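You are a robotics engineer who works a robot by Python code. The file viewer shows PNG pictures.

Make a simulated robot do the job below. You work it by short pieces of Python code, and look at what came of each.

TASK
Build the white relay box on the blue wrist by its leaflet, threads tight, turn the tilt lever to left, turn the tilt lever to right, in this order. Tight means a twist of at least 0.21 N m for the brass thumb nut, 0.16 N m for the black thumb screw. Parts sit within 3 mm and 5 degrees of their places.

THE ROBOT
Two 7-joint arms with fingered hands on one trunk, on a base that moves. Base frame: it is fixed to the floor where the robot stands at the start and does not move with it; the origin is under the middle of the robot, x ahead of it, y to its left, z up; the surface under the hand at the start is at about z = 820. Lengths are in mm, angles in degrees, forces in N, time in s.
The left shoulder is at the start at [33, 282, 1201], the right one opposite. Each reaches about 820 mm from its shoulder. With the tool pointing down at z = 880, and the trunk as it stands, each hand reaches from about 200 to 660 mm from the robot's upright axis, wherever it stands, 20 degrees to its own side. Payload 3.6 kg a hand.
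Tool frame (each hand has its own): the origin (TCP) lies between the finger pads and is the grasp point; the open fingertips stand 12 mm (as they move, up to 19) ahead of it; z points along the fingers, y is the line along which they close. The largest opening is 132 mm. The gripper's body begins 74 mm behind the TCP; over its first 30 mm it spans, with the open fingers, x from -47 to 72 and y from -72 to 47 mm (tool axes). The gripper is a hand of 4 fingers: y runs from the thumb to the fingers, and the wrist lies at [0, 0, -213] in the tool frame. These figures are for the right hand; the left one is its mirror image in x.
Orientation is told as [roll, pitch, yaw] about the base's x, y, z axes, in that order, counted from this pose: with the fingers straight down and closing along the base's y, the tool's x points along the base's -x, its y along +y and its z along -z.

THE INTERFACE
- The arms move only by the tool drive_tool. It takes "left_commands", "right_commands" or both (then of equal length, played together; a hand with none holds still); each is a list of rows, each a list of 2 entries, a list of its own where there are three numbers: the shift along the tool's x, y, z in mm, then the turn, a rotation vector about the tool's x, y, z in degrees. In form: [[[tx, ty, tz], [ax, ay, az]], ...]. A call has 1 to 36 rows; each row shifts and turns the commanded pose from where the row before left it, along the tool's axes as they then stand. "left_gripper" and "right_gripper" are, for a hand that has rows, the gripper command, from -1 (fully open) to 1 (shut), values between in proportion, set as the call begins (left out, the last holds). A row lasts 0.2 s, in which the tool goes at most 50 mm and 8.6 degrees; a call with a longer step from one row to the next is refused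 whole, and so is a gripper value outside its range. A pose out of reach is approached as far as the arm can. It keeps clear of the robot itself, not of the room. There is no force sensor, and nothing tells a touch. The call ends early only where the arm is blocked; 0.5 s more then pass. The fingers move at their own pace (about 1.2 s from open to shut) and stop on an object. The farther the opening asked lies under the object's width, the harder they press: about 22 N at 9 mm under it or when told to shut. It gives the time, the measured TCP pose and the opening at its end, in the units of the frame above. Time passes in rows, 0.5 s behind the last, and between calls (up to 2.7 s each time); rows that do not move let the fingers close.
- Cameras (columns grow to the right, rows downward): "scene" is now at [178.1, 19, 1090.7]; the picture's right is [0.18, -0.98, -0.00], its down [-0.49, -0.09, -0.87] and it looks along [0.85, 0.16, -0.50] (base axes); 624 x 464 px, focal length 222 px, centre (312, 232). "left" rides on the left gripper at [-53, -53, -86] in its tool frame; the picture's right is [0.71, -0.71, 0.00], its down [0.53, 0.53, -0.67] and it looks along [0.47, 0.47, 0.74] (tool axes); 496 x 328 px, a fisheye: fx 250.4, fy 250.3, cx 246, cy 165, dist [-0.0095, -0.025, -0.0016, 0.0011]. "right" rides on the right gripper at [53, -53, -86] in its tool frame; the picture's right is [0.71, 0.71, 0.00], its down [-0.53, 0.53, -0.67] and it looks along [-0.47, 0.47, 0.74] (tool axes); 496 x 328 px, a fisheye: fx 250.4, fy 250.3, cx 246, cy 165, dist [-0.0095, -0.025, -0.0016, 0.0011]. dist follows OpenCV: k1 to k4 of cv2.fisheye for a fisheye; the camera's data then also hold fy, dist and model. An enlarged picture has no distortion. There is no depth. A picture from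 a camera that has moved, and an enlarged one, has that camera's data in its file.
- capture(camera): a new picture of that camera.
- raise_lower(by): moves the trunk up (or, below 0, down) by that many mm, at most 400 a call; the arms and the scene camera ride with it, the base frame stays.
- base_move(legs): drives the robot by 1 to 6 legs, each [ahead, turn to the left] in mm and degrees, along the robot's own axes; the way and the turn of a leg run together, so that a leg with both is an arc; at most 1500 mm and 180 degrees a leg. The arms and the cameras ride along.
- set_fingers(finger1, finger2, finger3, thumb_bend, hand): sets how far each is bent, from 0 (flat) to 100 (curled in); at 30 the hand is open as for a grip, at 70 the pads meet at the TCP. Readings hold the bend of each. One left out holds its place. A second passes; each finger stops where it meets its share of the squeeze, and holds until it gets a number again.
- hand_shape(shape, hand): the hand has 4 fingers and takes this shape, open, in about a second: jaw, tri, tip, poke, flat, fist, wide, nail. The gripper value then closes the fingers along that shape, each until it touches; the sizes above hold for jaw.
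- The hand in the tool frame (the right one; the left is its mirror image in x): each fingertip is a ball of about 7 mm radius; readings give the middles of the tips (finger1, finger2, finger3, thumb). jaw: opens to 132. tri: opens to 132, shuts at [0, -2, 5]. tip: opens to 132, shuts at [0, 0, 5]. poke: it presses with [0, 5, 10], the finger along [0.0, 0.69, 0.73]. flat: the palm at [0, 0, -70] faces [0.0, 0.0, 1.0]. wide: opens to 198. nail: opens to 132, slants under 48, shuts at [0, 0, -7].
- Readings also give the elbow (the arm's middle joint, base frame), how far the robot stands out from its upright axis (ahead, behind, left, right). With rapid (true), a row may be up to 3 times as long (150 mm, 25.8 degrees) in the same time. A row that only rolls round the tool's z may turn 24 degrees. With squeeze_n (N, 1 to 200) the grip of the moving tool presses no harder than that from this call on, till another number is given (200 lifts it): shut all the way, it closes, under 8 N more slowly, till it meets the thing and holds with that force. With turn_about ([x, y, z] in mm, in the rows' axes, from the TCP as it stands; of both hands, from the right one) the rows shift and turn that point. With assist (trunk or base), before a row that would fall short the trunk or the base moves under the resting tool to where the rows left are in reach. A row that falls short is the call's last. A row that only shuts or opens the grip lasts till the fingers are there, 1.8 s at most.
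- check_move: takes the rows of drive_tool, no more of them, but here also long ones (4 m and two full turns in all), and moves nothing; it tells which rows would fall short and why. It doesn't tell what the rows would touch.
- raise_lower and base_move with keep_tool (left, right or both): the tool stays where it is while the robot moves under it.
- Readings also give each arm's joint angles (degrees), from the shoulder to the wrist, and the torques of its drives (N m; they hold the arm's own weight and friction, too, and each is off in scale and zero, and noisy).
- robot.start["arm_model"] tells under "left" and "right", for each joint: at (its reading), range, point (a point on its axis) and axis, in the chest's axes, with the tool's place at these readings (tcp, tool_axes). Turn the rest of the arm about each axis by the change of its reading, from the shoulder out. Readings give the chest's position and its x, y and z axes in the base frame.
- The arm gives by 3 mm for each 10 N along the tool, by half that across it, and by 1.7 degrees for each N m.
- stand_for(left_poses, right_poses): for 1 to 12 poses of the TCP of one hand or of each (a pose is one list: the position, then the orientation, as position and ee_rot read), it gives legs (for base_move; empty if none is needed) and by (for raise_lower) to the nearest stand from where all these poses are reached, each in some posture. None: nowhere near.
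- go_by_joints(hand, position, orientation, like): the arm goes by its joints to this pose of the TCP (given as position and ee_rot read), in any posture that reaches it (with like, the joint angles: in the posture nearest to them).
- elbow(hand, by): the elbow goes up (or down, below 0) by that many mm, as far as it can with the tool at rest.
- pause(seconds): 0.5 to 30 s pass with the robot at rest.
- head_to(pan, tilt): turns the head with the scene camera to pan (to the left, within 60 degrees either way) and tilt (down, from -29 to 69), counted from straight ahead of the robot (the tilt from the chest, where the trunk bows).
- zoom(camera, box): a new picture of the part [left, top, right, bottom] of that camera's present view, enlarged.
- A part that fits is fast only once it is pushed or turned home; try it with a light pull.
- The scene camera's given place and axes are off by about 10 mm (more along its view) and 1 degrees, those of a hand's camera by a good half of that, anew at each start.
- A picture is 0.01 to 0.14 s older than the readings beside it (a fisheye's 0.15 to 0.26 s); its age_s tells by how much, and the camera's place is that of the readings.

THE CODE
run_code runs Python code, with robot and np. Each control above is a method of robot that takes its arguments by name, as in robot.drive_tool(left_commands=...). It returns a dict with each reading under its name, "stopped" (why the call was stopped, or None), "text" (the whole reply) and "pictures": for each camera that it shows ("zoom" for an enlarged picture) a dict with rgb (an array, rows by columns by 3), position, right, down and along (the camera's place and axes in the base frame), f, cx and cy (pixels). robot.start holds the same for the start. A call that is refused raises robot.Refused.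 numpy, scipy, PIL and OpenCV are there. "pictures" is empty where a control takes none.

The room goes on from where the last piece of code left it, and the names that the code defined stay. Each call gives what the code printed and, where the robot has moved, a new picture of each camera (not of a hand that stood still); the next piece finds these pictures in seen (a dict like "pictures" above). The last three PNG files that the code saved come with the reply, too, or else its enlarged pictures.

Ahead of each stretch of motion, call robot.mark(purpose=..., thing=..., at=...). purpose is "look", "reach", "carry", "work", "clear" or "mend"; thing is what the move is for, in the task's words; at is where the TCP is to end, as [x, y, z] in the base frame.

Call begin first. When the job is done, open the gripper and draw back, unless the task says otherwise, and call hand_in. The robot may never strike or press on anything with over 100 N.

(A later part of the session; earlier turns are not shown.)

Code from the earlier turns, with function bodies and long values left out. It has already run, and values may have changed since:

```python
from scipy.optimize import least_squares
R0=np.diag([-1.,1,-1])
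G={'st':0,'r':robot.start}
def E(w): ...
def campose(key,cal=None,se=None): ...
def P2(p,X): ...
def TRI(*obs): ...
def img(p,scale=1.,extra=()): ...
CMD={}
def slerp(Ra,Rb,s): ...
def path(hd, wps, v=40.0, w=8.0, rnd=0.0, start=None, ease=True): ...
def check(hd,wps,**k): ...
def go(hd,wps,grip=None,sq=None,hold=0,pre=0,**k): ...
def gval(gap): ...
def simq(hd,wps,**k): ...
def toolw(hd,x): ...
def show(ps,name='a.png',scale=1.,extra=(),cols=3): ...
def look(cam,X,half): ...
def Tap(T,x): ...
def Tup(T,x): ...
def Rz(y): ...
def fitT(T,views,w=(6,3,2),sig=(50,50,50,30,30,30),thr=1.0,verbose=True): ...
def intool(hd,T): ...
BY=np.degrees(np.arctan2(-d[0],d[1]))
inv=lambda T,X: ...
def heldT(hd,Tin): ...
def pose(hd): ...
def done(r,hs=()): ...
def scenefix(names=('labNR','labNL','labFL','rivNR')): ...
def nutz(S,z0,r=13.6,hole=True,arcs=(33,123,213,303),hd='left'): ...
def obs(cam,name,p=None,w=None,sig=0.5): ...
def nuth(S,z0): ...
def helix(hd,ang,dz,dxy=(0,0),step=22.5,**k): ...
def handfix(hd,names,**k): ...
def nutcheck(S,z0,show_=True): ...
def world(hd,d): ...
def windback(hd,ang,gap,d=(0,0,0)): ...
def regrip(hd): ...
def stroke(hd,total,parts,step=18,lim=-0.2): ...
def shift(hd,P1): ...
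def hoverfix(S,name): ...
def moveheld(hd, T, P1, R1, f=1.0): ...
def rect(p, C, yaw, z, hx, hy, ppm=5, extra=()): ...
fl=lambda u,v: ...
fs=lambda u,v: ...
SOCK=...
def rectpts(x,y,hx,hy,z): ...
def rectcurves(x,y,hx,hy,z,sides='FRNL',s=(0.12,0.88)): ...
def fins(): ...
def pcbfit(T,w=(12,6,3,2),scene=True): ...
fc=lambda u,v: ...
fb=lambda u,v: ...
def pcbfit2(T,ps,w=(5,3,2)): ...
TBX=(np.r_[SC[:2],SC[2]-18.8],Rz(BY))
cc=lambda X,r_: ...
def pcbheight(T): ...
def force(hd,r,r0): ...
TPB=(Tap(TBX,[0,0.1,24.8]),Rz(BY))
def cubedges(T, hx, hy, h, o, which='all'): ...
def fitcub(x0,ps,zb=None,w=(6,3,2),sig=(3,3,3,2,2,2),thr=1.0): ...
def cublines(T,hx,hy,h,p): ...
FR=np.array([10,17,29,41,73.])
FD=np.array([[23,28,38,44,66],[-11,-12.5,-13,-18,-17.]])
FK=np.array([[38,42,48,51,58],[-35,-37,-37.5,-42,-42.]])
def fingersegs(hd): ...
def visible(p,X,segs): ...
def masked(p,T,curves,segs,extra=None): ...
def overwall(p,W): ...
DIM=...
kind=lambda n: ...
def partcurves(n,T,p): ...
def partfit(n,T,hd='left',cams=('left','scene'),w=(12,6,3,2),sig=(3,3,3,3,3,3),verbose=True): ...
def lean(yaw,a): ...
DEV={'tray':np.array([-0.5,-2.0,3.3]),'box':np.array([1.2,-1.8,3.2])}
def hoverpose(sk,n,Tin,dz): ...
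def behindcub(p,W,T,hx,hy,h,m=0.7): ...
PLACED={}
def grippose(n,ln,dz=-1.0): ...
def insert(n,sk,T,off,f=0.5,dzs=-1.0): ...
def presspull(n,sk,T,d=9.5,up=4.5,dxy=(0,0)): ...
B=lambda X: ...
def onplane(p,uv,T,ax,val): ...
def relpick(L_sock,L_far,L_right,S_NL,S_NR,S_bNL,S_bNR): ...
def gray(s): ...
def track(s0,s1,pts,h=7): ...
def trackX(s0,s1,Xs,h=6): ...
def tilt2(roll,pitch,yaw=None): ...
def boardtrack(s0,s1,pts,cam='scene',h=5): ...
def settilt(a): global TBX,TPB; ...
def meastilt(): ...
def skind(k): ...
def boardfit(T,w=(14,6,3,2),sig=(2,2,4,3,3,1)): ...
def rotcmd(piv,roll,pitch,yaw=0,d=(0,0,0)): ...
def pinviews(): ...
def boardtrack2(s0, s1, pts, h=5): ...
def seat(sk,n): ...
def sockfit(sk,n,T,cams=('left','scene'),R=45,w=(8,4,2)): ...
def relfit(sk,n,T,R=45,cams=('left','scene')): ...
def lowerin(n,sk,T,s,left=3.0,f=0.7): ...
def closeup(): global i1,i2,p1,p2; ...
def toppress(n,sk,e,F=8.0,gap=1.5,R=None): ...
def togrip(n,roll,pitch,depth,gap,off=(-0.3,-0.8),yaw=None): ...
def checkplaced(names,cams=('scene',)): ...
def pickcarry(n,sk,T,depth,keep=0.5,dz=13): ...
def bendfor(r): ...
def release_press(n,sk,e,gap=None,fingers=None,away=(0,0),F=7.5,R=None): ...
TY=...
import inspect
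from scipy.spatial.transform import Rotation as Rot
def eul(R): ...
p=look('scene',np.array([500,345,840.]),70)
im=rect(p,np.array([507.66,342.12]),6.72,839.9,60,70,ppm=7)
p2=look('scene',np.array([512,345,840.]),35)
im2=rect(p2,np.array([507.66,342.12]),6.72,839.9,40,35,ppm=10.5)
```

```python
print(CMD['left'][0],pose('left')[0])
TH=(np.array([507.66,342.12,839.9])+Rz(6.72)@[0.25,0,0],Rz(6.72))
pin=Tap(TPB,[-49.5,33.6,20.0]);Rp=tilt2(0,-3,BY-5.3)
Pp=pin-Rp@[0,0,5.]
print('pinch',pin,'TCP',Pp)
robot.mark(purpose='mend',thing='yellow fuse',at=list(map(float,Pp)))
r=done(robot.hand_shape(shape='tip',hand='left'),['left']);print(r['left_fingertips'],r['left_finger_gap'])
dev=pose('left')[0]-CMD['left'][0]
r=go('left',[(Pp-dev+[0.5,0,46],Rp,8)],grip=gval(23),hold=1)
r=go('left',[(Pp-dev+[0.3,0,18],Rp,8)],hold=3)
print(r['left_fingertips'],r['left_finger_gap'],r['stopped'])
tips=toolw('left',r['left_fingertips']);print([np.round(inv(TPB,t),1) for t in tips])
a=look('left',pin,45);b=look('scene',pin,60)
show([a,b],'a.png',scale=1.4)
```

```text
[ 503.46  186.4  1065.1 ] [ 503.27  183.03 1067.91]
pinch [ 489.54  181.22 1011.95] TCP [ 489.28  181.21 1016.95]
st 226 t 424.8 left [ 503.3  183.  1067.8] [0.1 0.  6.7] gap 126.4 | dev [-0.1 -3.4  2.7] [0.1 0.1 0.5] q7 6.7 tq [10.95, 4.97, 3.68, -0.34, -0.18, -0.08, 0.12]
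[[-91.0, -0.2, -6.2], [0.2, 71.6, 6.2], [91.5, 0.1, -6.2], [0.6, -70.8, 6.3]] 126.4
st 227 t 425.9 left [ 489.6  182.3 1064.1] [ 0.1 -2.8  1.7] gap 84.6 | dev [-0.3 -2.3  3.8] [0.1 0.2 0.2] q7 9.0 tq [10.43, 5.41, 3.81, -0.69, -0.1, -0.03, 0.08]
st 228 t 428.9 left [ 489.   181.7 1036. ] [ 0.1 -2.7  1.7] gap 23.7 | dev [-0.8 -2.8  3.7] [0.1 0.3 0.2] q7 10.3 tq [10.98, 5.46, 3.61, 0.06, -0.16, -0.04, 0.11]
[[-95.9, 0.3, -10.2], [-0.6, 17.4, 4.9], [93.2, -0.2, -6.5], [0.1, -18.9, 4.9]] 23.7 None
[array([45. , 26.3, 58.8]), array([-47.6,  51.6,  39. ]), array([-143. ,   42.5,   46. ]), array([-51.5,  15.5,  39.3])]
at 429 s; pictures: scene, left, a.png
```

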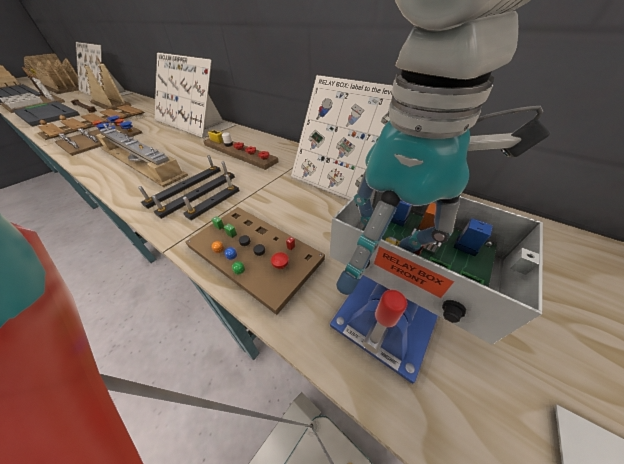

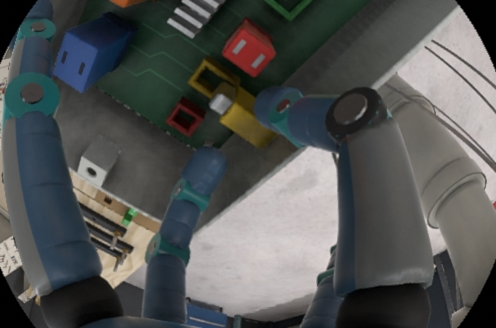

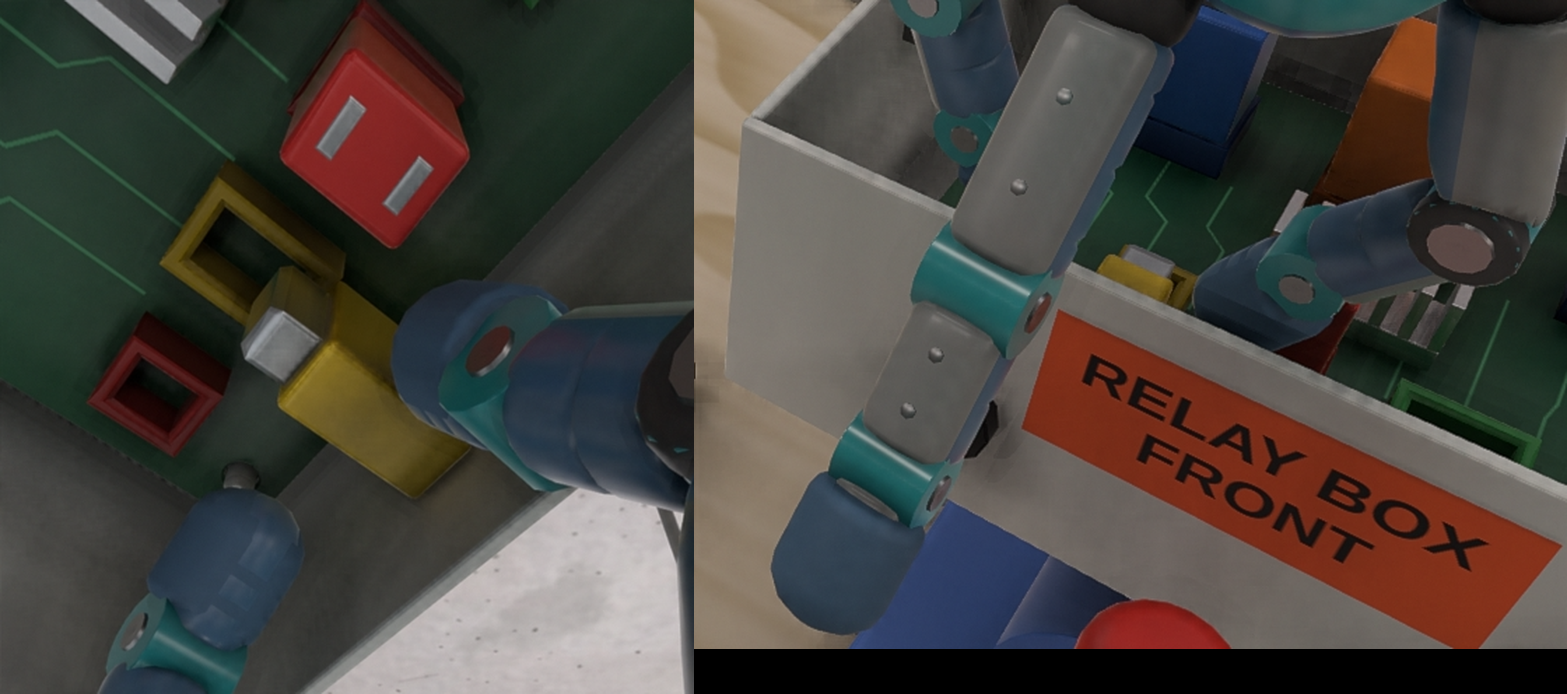

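```python
segs=fingersegs('left')
a=look('left',Tap(TY,[0,0,-15]),30)
T2=fitT(TY,[(a,masked(a,TY,partcurves('yellow',TY,a),segs,overwall))],w=(14,8,4,2),sig=(2,2,0.3,3,3,3),thr=0.6,verbose=False)
print(inv(TPB,T2[0]),inv(TPB,Tap(T2,[0,0,-26.2])),inv(TPB,TY[0]),inv(TPB,Tap(TY,[0,0,-26.2])))
show([a],'a.png',scale=1.6,extra=[np.array([A,B]) for A,B,k in [(Tap(T2,A),Tap(T2,B),k) for A,B,k in cubedges(T2,10.14,6.03,26.2,campose(a['key'])[1])]])
```

```text
[-68.11  33.6   16.76] [-41.95  34.31  15.54] [-67.64  33.57  16.75] [-41.44  33.62  17.12]
at 429 s; pictures: a.png
```

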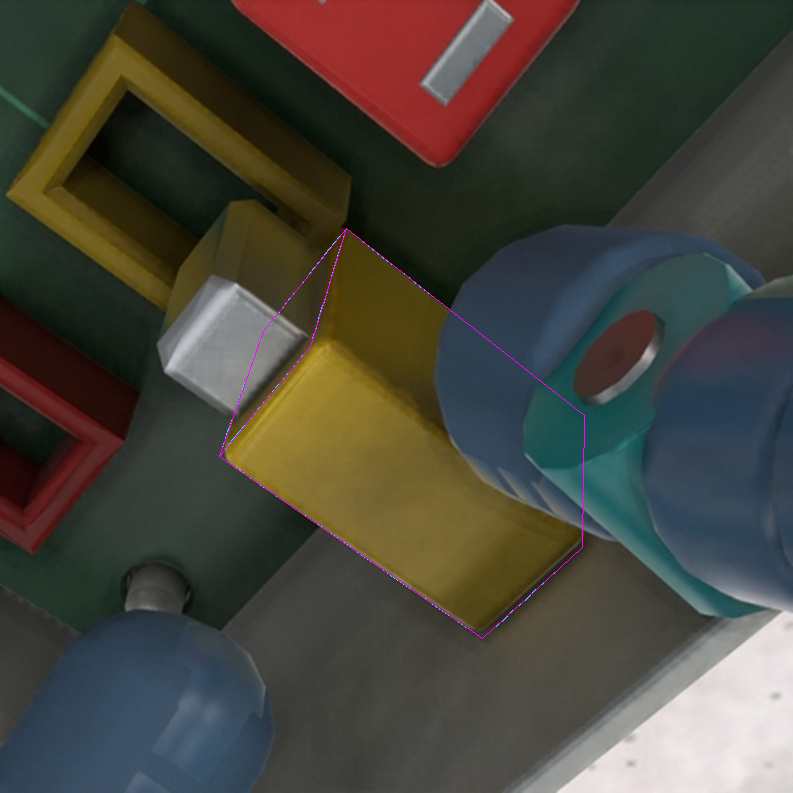

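```python
r0=G['r'];P,R=CMD['left']
r=go('left',[(P+[0,0,-19.0],R,5)],hold=1)
tips=toolw('left',r['left_fingertips']);print([np.round(inv(TPB,t),1) for t in tips],r['left_fingertips'],force('left',r,r0))
m=inv(TPB,(tips[1]+tips[3])/2);print('mid',m)
if abs(m[2]-20)<2.5 and abs(m[0]+49.5)<2 and abs(r['left_fingertips'][3][0])<1.5:
    r=go('left',[],grip=1,sq=8,hold=2)
    tips=toolw('left',r['left_fingertips']);print([np.round(inv(TPB,t),1) for t in tips],r['left_fingertips'],r['left_finger_gap'],force('left',r,r0))
a=look('left',pin,35);b=look('scene',pin,60)
show([a,b],'a.png',scale=1.4)
```

```text
st 229 t 430.3 left [ 488.5  181.3 1016. ] [ 0.1 -2.6  1.8] gap 23.7 | dev [-1.2 -3.3  2.8] [0.1 0.4 0.4] q7 10.8 tq [10.25, 4.49, 3.73, 0.2, -0.24, -0.07, 0.19]
[array([44.5, 26. , 38.7]), array([-48.2,  51. ,  19.1]), array([-142.2,   41.7,   26.6]), array([-52. ,  14.9,  19.3])] [[-95.9, 0.3, -10.2], [-0.6, 17.4, 4.9], [91.8, -0.1, -6.8], [0.1, -18.9, 4.9]] [-0.1 -0.8 -2. ]
mid [-50.08  32.99  19.21]
st 230 t 431.6 left [ 488.5  181.3 1016. ] [ 0.2 -2.6  1.8] gap 10.0 | dev [-1.3 -3.3  2.7] [0.1 0.4 0.4] q7 10.8 tq [10.63, 4.59, 3.77, -0.02, -0.18, -0.06, 0.11]
[array([38.9, 26. , 32.6]), array([-49.5,  44.7,  19. ]), array([-138.3,   42. ,   23.4]), array([-50.9,  23.8,  19.3])] [[-90.1, -0.1, -4.4], [0.1, 10.9, 4.9], [88.0, 0.6, -3.5], [-0.3, -10.0, 4.8]] 10.0 [-0.1 -0.7 -1.2]
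at 432 s; pictures: scene, left, a.png
```

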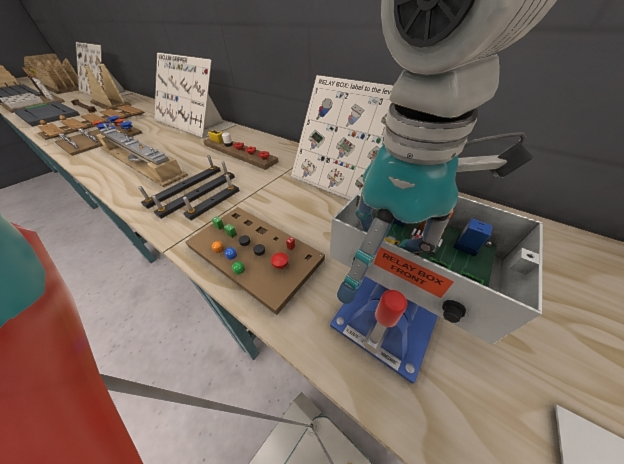

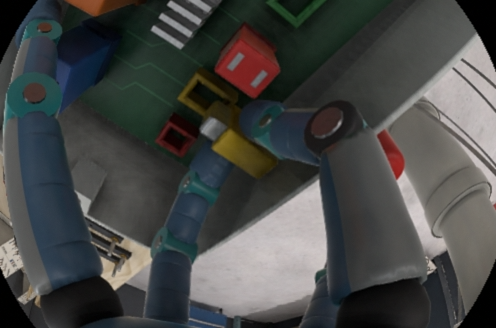

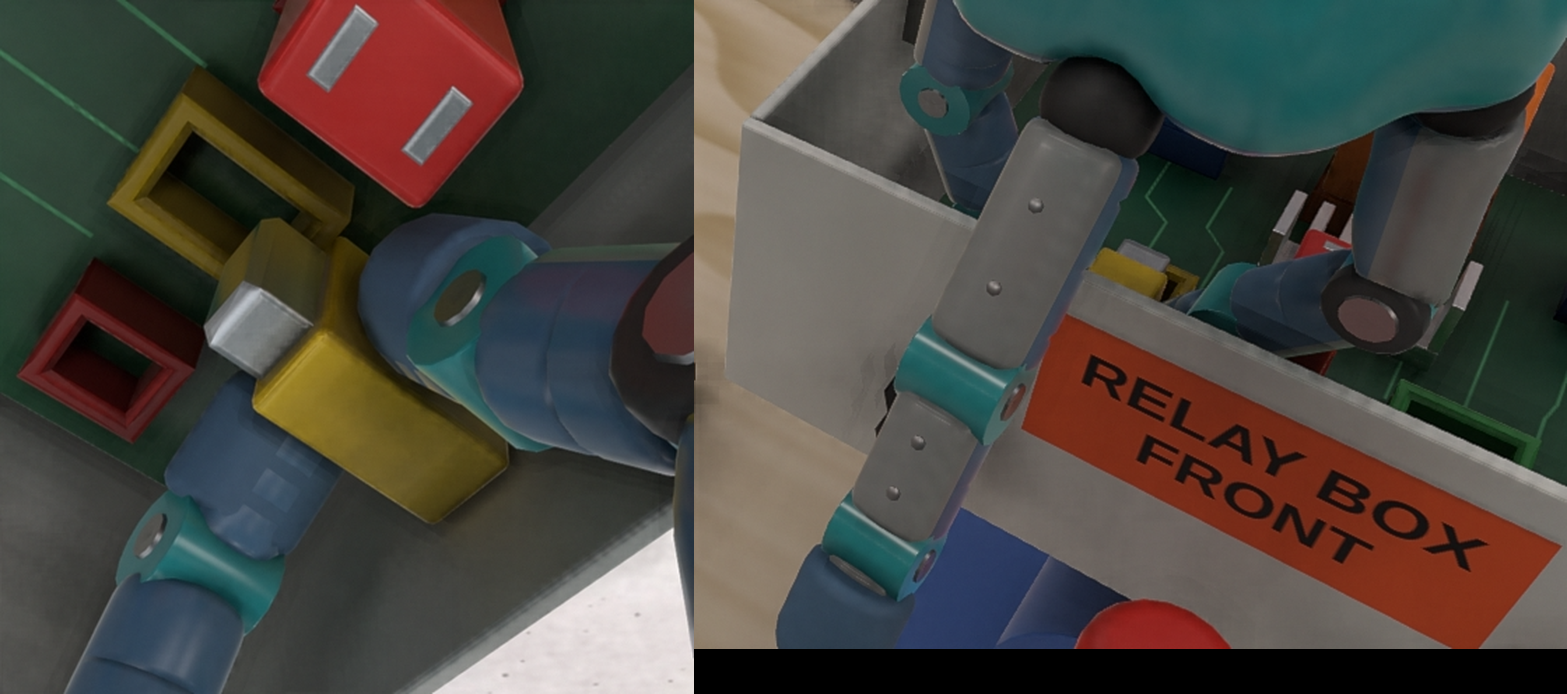

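```python
a=look('left',Tap(TY,[0,0,-15]),30);segs=fingersegs('left')
T2=fitT(TY,[(a,masked(a,TY,partcurves('yellow',TY,a),segs,overwall))],w=(20,12,6,3),sig=(1,1,0.3,3,1,1),thr=0.6,verbose=False)
TinY=intool('left',T2);print('in tool',TinY[0],np.round(TinY[1],2))
def wipepose(beta,a_,pitch,h=12.5,yl=2.0):
    b=np.radians(beta);f=np.array([np.cos(b),0,-np.sin(b)]);nn=np.array([np.sin(b),0,np.cos(b)])
    pinch=Tap(TH,np.array([28.0,yl,0])+a_*f+h*nn);R=tilt2(0,pitch,6.72-0.4);return pinch-R@[0,0,5.],R
Pw,Rw=wipepose(3,13,0);Pw=Pw+[0,0,6];print(Pw)
robot.mark(purpose='mend',thing='yellow fuse',at=list(map(float,Pw)))
P,R=CMD['left'];Pc=Pw-DEV['tray']
wps=[(P+[1.3,0.2,12],R,6),(P+[3,0.5,40],R,14),(P+[8,8,68],R,25),([530,300,1082],Rw),([Pc[0],Pc[1]+8,1030],Rw),([Pc[0],Pc[1]+4,930],Rw),(Pc+[0,0,20],Rw,30),(Pc,Rw,10)]
print(simq('left',wps,rnd=1.0))
r=go('left',wps,rnd=1.0,hold=3);G['r0']=r
print(r['left_fingertips'],r['left_finger_gap'])
T=heldT('left',TinY);T,ps=partfit('yellow',T)
print(inv(TH,T[0]),inv(TH,Tap(T,[0,0,-26.2])))
show(ps,'a.png',scale=1.4)
```

```text
in tool [17.42 -1.21  6.49] [[-0.04  0.09  1.  ]
 [ 0.04  1.   -0.09]
 [-1.    0.04 -0.04]]
[549.02 349.01 862.7 ]
(array([  70.,   44., -114.,   87., -101.,   41.,  -23.]), np.float64(0.1))
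st 231 t 436.0 left [549.8 350.7 863.8] [0.1 0.  6.6] gap 8.5 | dev [-1.6 -0.8  3.3] [0.1 0.  0.3] q7 -21.4 tq [11.43, 6.89, 3.2, 0.28, -0.15, -0.06, 0.09]
[[-78.4, 0.4, 3.4], [-0.3, 11.8, 5.1], [85.0, 0.2, 0.2], [-0.3, -10.0, 4.8]] 8.5
yellow pose [532.32 347.68 856.7  -23.18 -86.56  37.31] in tool [ 17.67  -1.     7.13  25.16 -86.52 -32.64]
[24.89  2.64 16.8 ] [50.84  5.99 15.35]
at 436 s; pictures: scene, left, a.png
```

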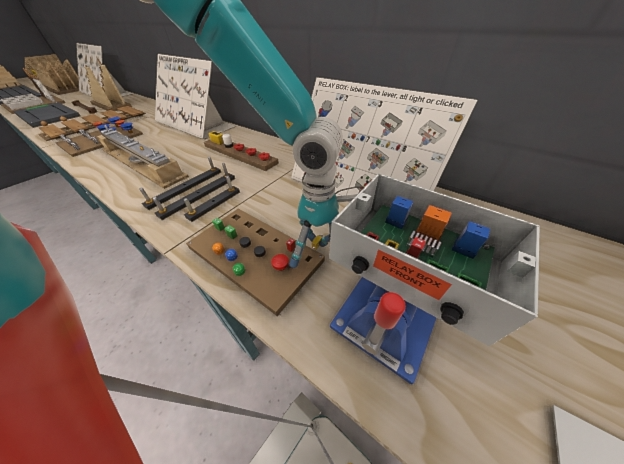

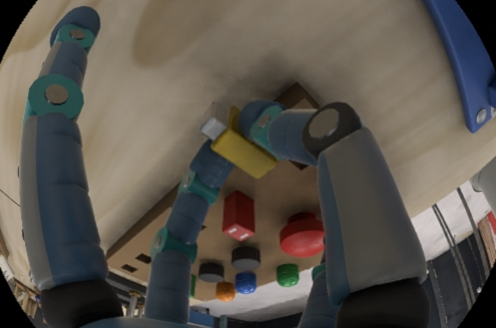

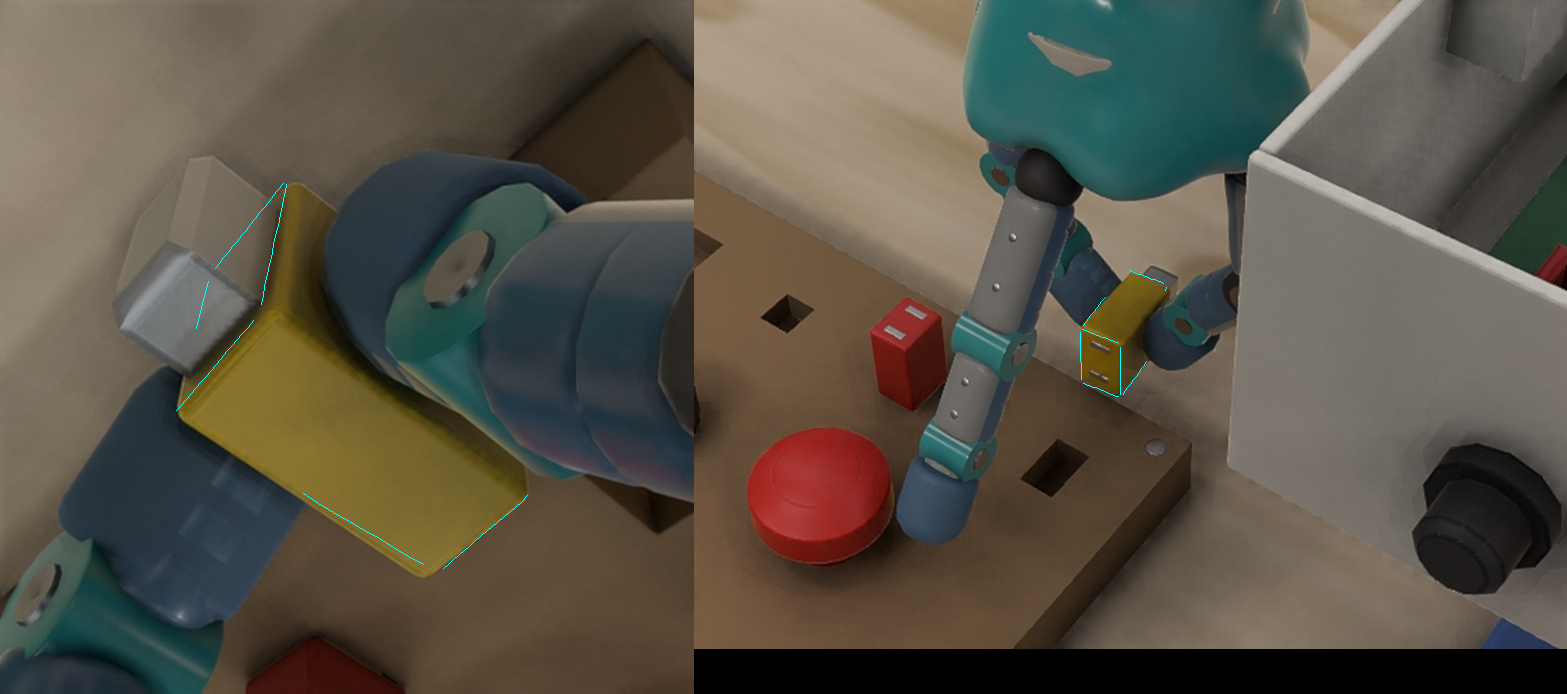

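```python
print(G['r']['left_bend'])
a=look('left',[440,400,855],60);b=look('scene',[440,400,855],70)
show([a,b],'a.png',scale=1.5)
```

```text
[24.0, 67.0, 17.0, 68.0]
at 436 s; pictures: a.png
```

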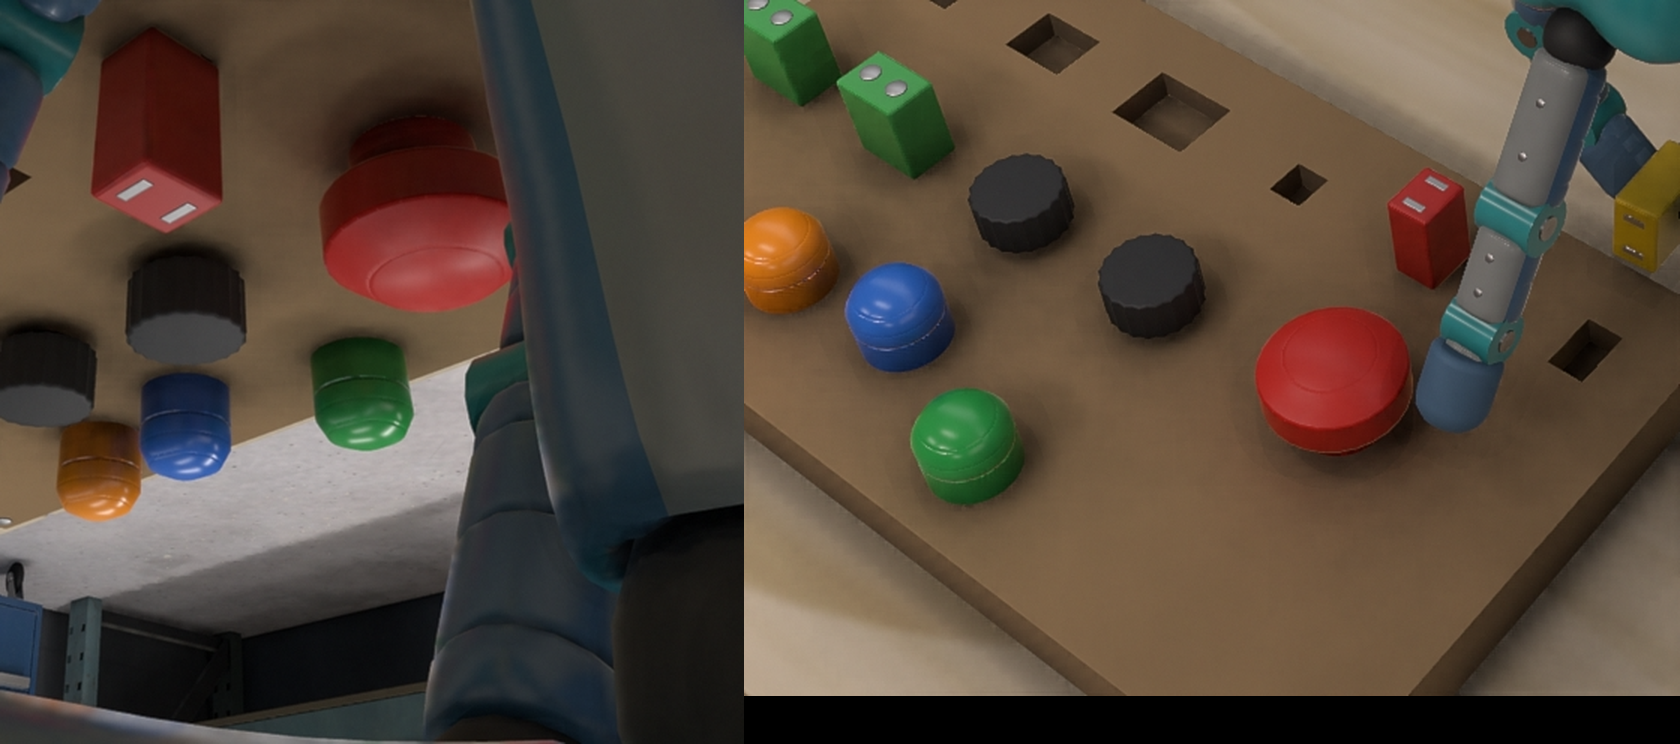

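```python
S=1.5
pts={'mush':((435,276),(1331,357)),'scr1':((186,337),(1151,270)),'scr2':((45,400),(1020,188)),'capG':((365,432),(964,416)),'capB':((187,462),(897,288)),'capO':((99,503),(781,232))}
CAPX={}
for k,(u,v) in pts.items():
    X,e=TRI((a,np.array(u)/S),(b,(np.array(v)-[744,0])/S));CAPX[k]=X;print(k,X,e,inv(TH,X))
CAPP={k:[look('left',X-[0,0,7],22),look('scene',X-[0,0,7],22)] for k,X in CAPX.items()}
show([CAPP[k][i] for i in (0,1) for k in CAPX],'a.png',scale=0.5,cols=6)
```

```text
mush [453.58 371.43 864.68] [0.65, 0.65] [-50.53  35.44  24.78]
scr1 [445.73 431.23 855.29] [0.54, 0.54] [-51.33  95.74  15.39]
scr2 [439.93 477.99 855.07] [0.1, 0.1] [-51.61 142.86  15.17]
capG [388.01 425.11 858.74] [0.45, 0.45] [-109.36   96.42   18.84]
capB [398.84 469.3  859.  ] [0.18, 0.18] [-93.44 139.04  19.1 ]
capO [389.45 507.05 858.81] [0.16, 0.16] [-98.35 177.63  18.91]
at 436 s; pictures: a.png
```

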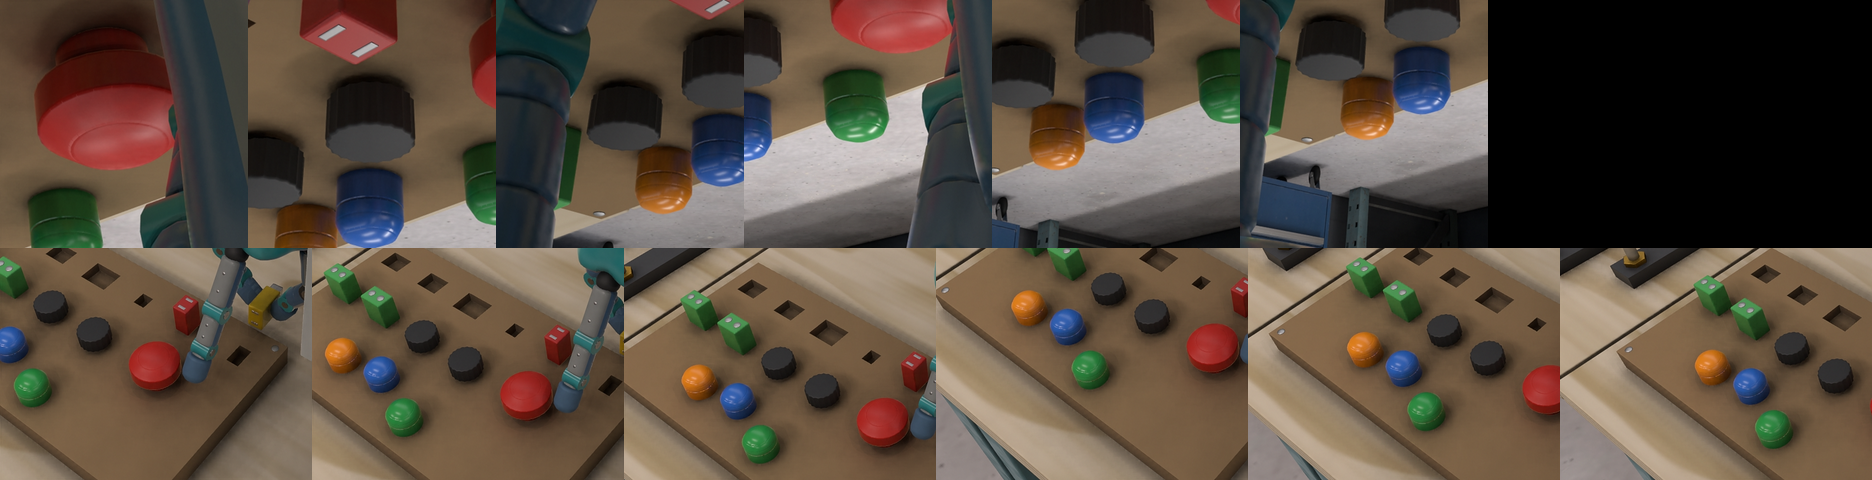

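```python
r=done(robot.set_fingers(hand='left',finger1=0,finger3=0),['left']);print(r['left_fingertips'],r['left_bend'],r['left_finger_gap'])
ok=abs(r['left_fingertips'][1][1]-r['left_fingertips'][3][1]-21.8)<2.0
if ok:
    dev=pose('left')[0]-CMD['left'][0]
    wps=[]
    for be,aa,pt in [(3,13.5,-1),(14,13.5,-2.5),(26,13,-4)]:
        Pw,Rw=wipepose(be,aa,pt,h=12.2,yl=3.0);wps.append((Pw-dev,Rw,2.5))
    r=go('left',wps,hold=3,ease=False);print(r['left_fingertips'],force('left',r,G['r0']))
    print('pinch',inv(TH,toolw('left',[0,0,5.])))
a=look('left',toolw('left',[3,0,5.]),27);b=look('scene',toolw('left',[3,0,5.]),27)
show([a,b],'a.png',scale=1.4)
```

```text
st 232 t 437.0 left [549.8 350.8 864. ] [0.1 0.  6.7] gap 73.0 | dev [-1.5 -0.7  3.5] [0.1 0.  0.3] q7 -21.4 tq [10.9, 6.06, 3.06, 0.12, -0.15, -0.07, 0.12]
[[-86.8, -0.2, -2.1], [-0.3, 11.8, 5.1], [82.4, -0.5, 0.6], [-0.3, -10.0, 4.8]] [16.0, 67.0, 18.0, 68.0] 73.0
st 233 t 438.9 left [551.4 348.8 851.4] [ 0.2 -3.7  6.7] gap 74.4 | dev [-2.1 -2.2  4.7] [0.1 0.4 0.4] q7 -14.8 tq [9.56, 5.77, 2.12, 0.72, 0.07, 0.05, 0.1]
[[-87.9, 0.5, -2.4], [-0.3, 11.8, 5.1], [85.5, -0.7, -0.6], [-0.3, -10.0, 4.8]] [-1.4 -0.4 -3.6]
pinch [44.27  1.55  6.48]
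at 439 s; pictures: scene, left, a.png
```

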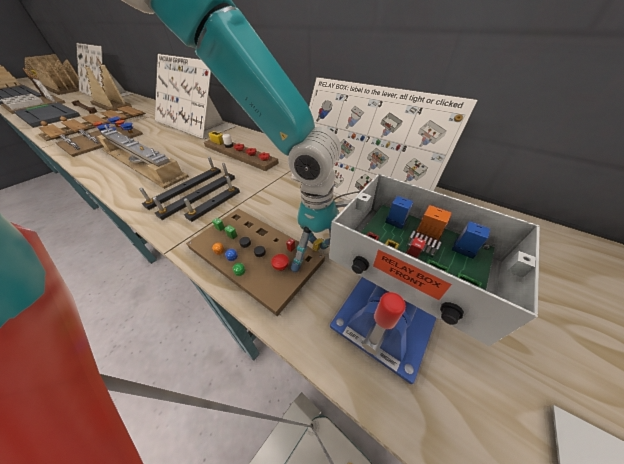

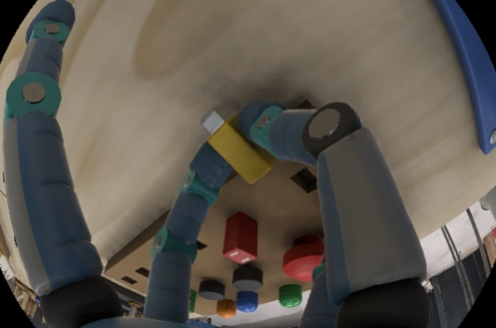

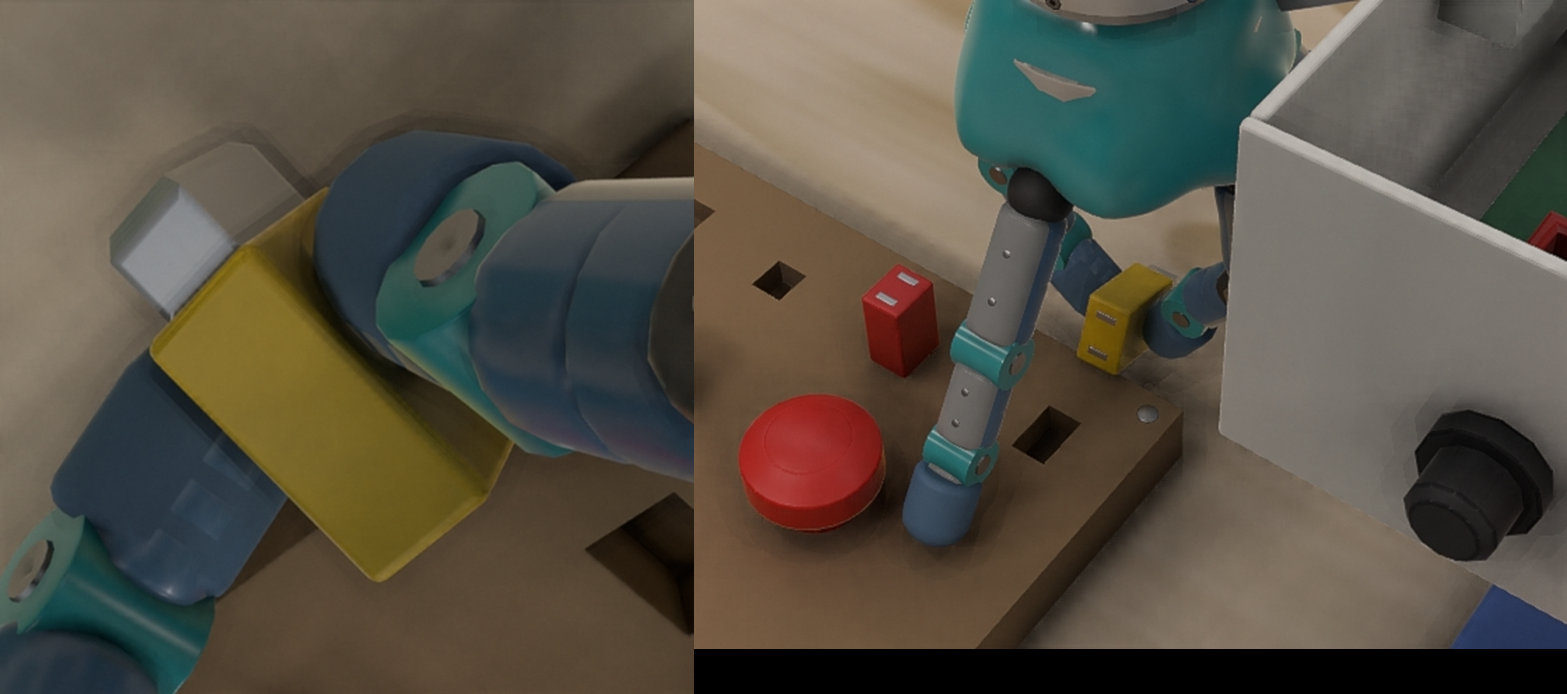

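```python
def fusefit(beta0,T=None):
    if T is None:
        b=np.radians(beta0);f=np.array([np.cos(b),0,-np.sin(b)]);nn=np.array([np.sin(b),0,np.cos(b)]);Rm=TH[1]@np.stack([nn,[0,1,0],-f],1)
        T=(toolw('left',[0,0.9,5.])+Rm@[-2.2,0,17.6],Rm)
    T,ps=partfit('yellow',T,w=(24,12,6,3),sig=(3,3,3,6,6,6),verbose=False)
    Rl=TH[1].T@T[1];f=-Rl[:,2]
    print('beta',np.degrees(np.arctan2(-f[2],np.hypot(f[0],f[1])*np.sign(f[0]))).round(1),'y axis',np.round(Rl[:,1],2),'pinch in fuse',inv(T,toolw('left',[0,0.9,5.])).round(1),'head',inv(TH,T[0]).round(1),'foot',inv(TH,Tap(T,[0,0,-33.2])).round(1))
    return T,ps
T,ps=fusefit(22);print('edge in fuse',inv(T,Tap(TH,[28,2,0])))
show(ps,'a.png',scale=1.4)
```

```text
beta 19.6 y axis [-0.04  1.    0.05] pinch in fuse [  0.9  -0.2 -17.1] head [27.9  1.7 11.4] foot [59.1  3.5  0.2]
edge in fuse [-10.68  -0.35  -3.96]
at 439 s; pictures: a.png
```

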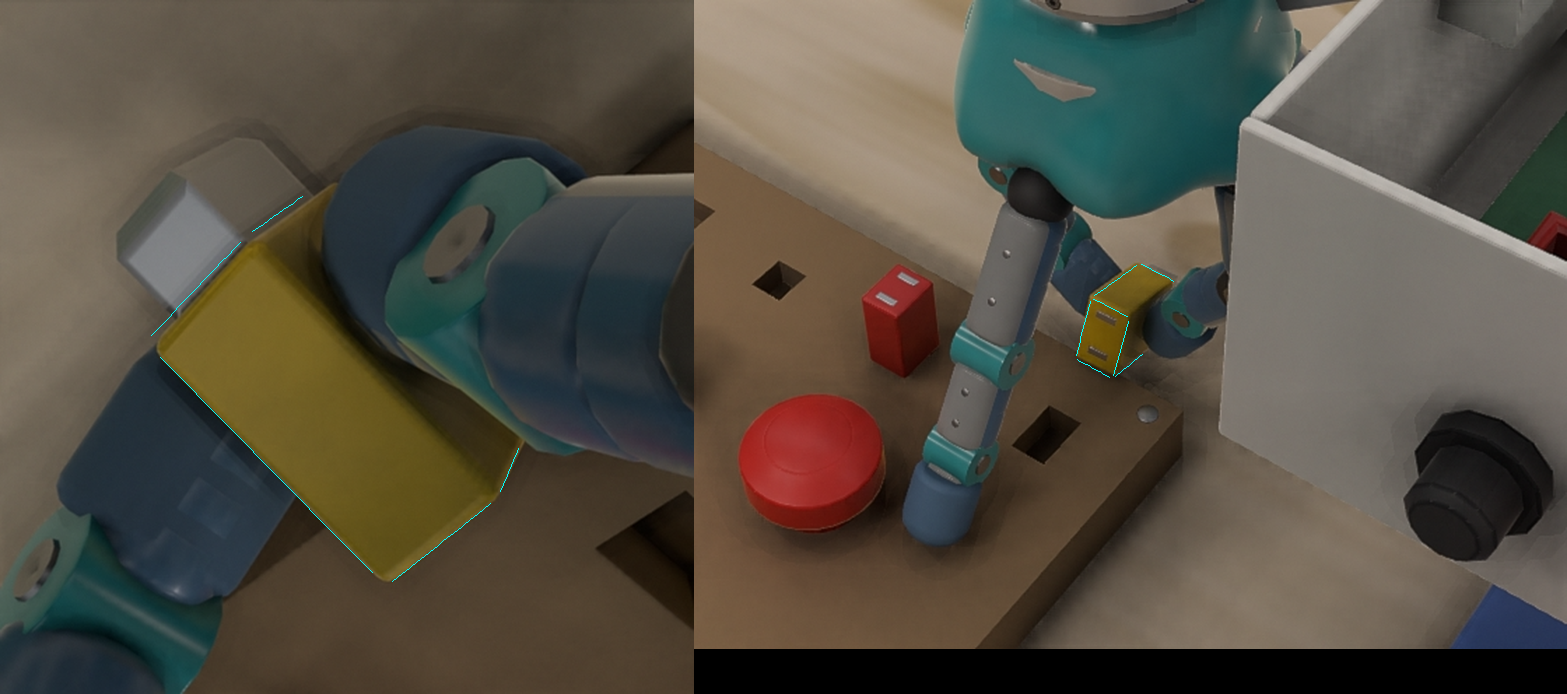

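```python
dev=pose('left')[0]-CMD['left'][0]
wps=[]
for be,aa,pt,h in [(30,13.3,-2.5,10.3),(40,12.3,-1,9.6),(47,9.8,0,8.9)]:
    Pw,Rw=wipepose(be,aa,pt,h=h,yl=2.0);wps.append((Pw-dev,Rw,2.2))
r=go('left',wps,hold=3,ease=False);print(r['left_fingertips'],force('left',r,G['r0']))
print('pinch',inv(TH,toolw('left',[0,0,5.])))
T,ps=fusefit(43);print('edge in fuse',inv(T,Tap(TH,[28,2,0])))
show(ps,'a.png',scale=1.4)
```

```text
st 234 t 440.6 left [549.9 348.5 843.4] [-0.   0.4  6.8] gap 85.1 | dev [-0.7 -2.7  4.2] [-0.1  0.4  0.5] q7 -23.5 tq [9.52, 5.42, 2.49, 0.15, -0.06, 0.07, 0.05]
[[-98.5, -0.8, -10.6], [-0.3, 9.1, 3.5], [85.1, 0.1, -0.9], [-0.1, -8.6, 3.1]] [-0.6 -0.6 -4.7]
pinch [42.43  1.34 -1.53]
beta 52.5 y axis [0.   1.   0.01] pinch in fuse [ -0.5   1.2 -18.2] head [31.8  0.9 13.2] foot [ 52.    1.2 -13.1]
edge in fuse [-11.05   0.9   -8.2 ]
at 441 s; pictures: scene, left, a.png
```

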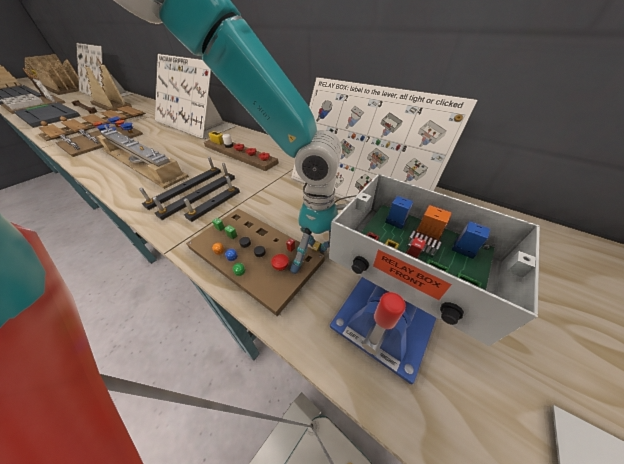

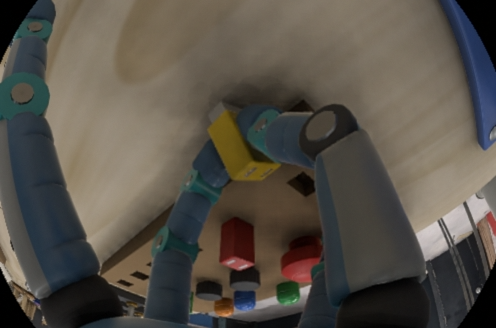

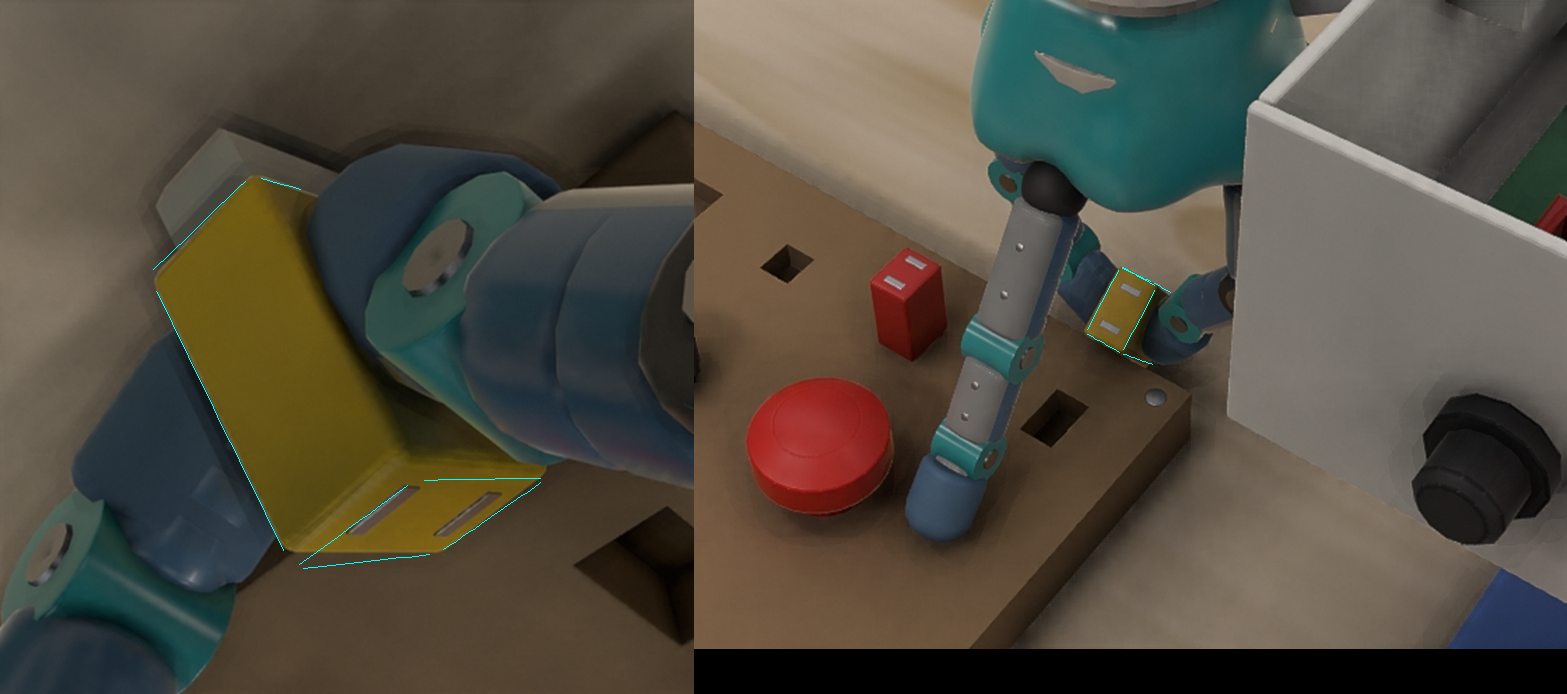

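```python
def ptfit(T,obsl,sig=(5,5,5,10,10,10)):
    f=lambda x:np.r_[np.concatenate([P2(p,Tap(Tup(T,x),X))-np.array(uv) for p,X,uv in obsl])/1.5,x/np.array(sig)]
    s=least_squares(f,np.zeros(6));print('res',np.round(s.fun[:-6]*1.5,1));return Tup(T,s.x)
a,b=ps;S=1.4;hx,hy,hh=9.9,5.8,26.0
L=lambda u,v:np.array([u,v])/S;Sx=lambda u,v:np.array([u-694,v])/S
ob=[(a,[hx,hy,-.2],L(288,551)),(a,[hx,-hy,-.2],L(405,452)),(a,[-hx,-hy,-.2],L(546,470)),(a,[-hx,hy,-.2],L(440,551)),(a,[hx,hy,-hh],L(155,280)),(a,[hx,-hy,-hh],L(256,177)),
    (b,[hx,hy,-.2],Sx(1122,268)),(b,[hx,-hy,-.2],Sx(1155,286)),(b,[-hx,-hy,-.2],Sx(1122,350)),(b,[-hx,hy,-.2],Sx(1087,331))]
T=ptfit(T,ob)
def fdesc(T):
    Rl=TH[1].T@T[1];f=-Rl[:,2]
    print('beta',np.degrees(np.arctan2(-f[2],f[0])).round(1),'y axis',np.round(Rl[:,1],2),'pinch in fuse',inv(T,toolw('left',[0,0,4.])).round(1),'head',inv(TH,T[0]).round(1),'foot',inv(TH,Tap(T,[0,0,-33.2])).round(1))
fdesc(T)
T,ps=partfit('yellow',T,w=(4,3,3,2),verbose=False);fdesc(T);TinY=intool('left',T)
print(G['r']['left_fingertips'],G['r']['left_bend'])
show(ps,'a.png',scale=1.4)
```

```text
res [ 2.3 -1.6 -1.1  1.8 -1.4  2.5  0.9  1.6  1.4 -2.5 -3.8  0.2  1.2  1.3  3.2  2.2  0.9  2.3  0.5  1.7]
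beta 57.2 y axis [-0.03  1.    0.06] pinch in fuse [  1.4  -0.3 -16.6] head [32.3  0.7 12.6] foot [ 50.2   2.7 -15.2]
beta 57.3 y axis [-0.02  1.    0.06] pinch in fuse [  1.3  -0.6 -16.4] head [32.5  1.  12.6] foot [ 50.4   3.  -15.3]
[[-98.5, -0.8, -10.6], [-0.3, 9.1, 3.5], [85.1, 0.1, -0.9], [-0.1, -8.6, 3.1]] [0.0, 69.0, 16.0, 68.0]
at 441 s; pictures: a.png
```

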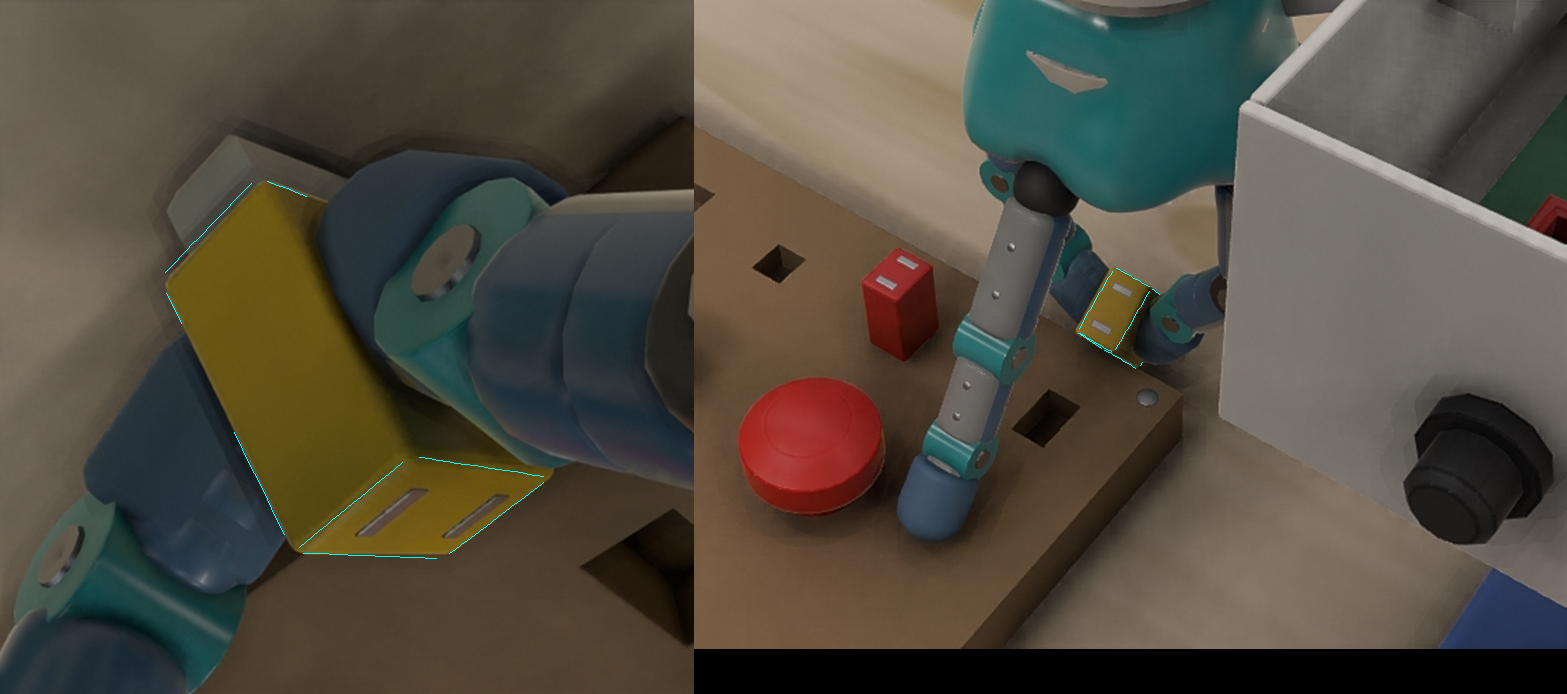

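```python
def camclear(P,R,hd='left'):
    s=-1 if hd=='left' else 1
    pts=np.array([np.array([s*53,-53,-86.])-t*np.array([-s*.47,.47,.74]) for t in np.linspace(0,50,8)])@R.T+P
    q=np.array([inv(TBX,x) for x in pts]);d=np.maximum(np.abs(q-[0,0,35])-[69,104,38],0);return np.linalg.norm(d,axis=1).min()
print('now',camclear(*pose('left')))
Rg=Rz(1.2)@E(Rz(6.72)@[-2.5,0,0])@E(Rz(6.72)@[0,19,0])@pose('left')[1]
Rf=Rg@TinY[1];print('fuse axes',np.round(TH[1].T@Rf,2))
# foot's near upper corner (at the body) goes to the hole's near edge
Pb=Tap(TH,[-8.0,0,0.8]);Pt=Pb-Rf@[-7.1,0,-26.2]-Rg@TinY[0];print(Pt,camclear(Pt,Rg),camclear(Pt+[0,0,10],Rg))
robot.mark(purpose='mend',thing='yellow fuse',at=list(map(float,Pt)))
dev=pose('left')[0]-CMD['left'][0];P,R=CMD['left'];dR=pose('left')[1]@R.T;Rgc=dR.T@Rg;dev[2]=3.2
Ph=Pt-dev+Rf@[0,0,9.5]
wps=[(P+[2,1,10],R,6),(P+[0,4,27],slerp(R,Rgc,0.15),10),((P+Ph)/2+[0,3,14],slerp(R,Rgc,0.6),12),(Ph+[0,0,3],Rgc,10),(Ph,Rgc,4)]
print(simq('left',wps,rnd=0.7,w=5),min(camclear(a_+dev,b_) for a_,b_ in path('left',wps,rnd=0.7,w=5)[0]));c=check('left',wps,rnd=0.7,w=5)
```

```text
now 38.04581888399487
fuse axes [[ 0.97 -0.02 -0.24]
 [ 0.01  1.   -0.02]
 [ 0.24  0.02  0.97]]
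[507.18 341.51 855.95] 38.702711897240505 34.439923346275236
(array([  64.,   42., -108.,   77.,  -76.,   54.,  -46.]), np.float64(0.1)) 30.931709782616277
10 rows: every row is in reach
left fingertips at the last pose, as now bent (base frame): [[600.0, 354.0, 844.0], [502.0, 350.0, 862.0], [425.0, 332.0, 894.0], [504.0, 333.0, 862.0]]
at 441 s; pictures: scene
```

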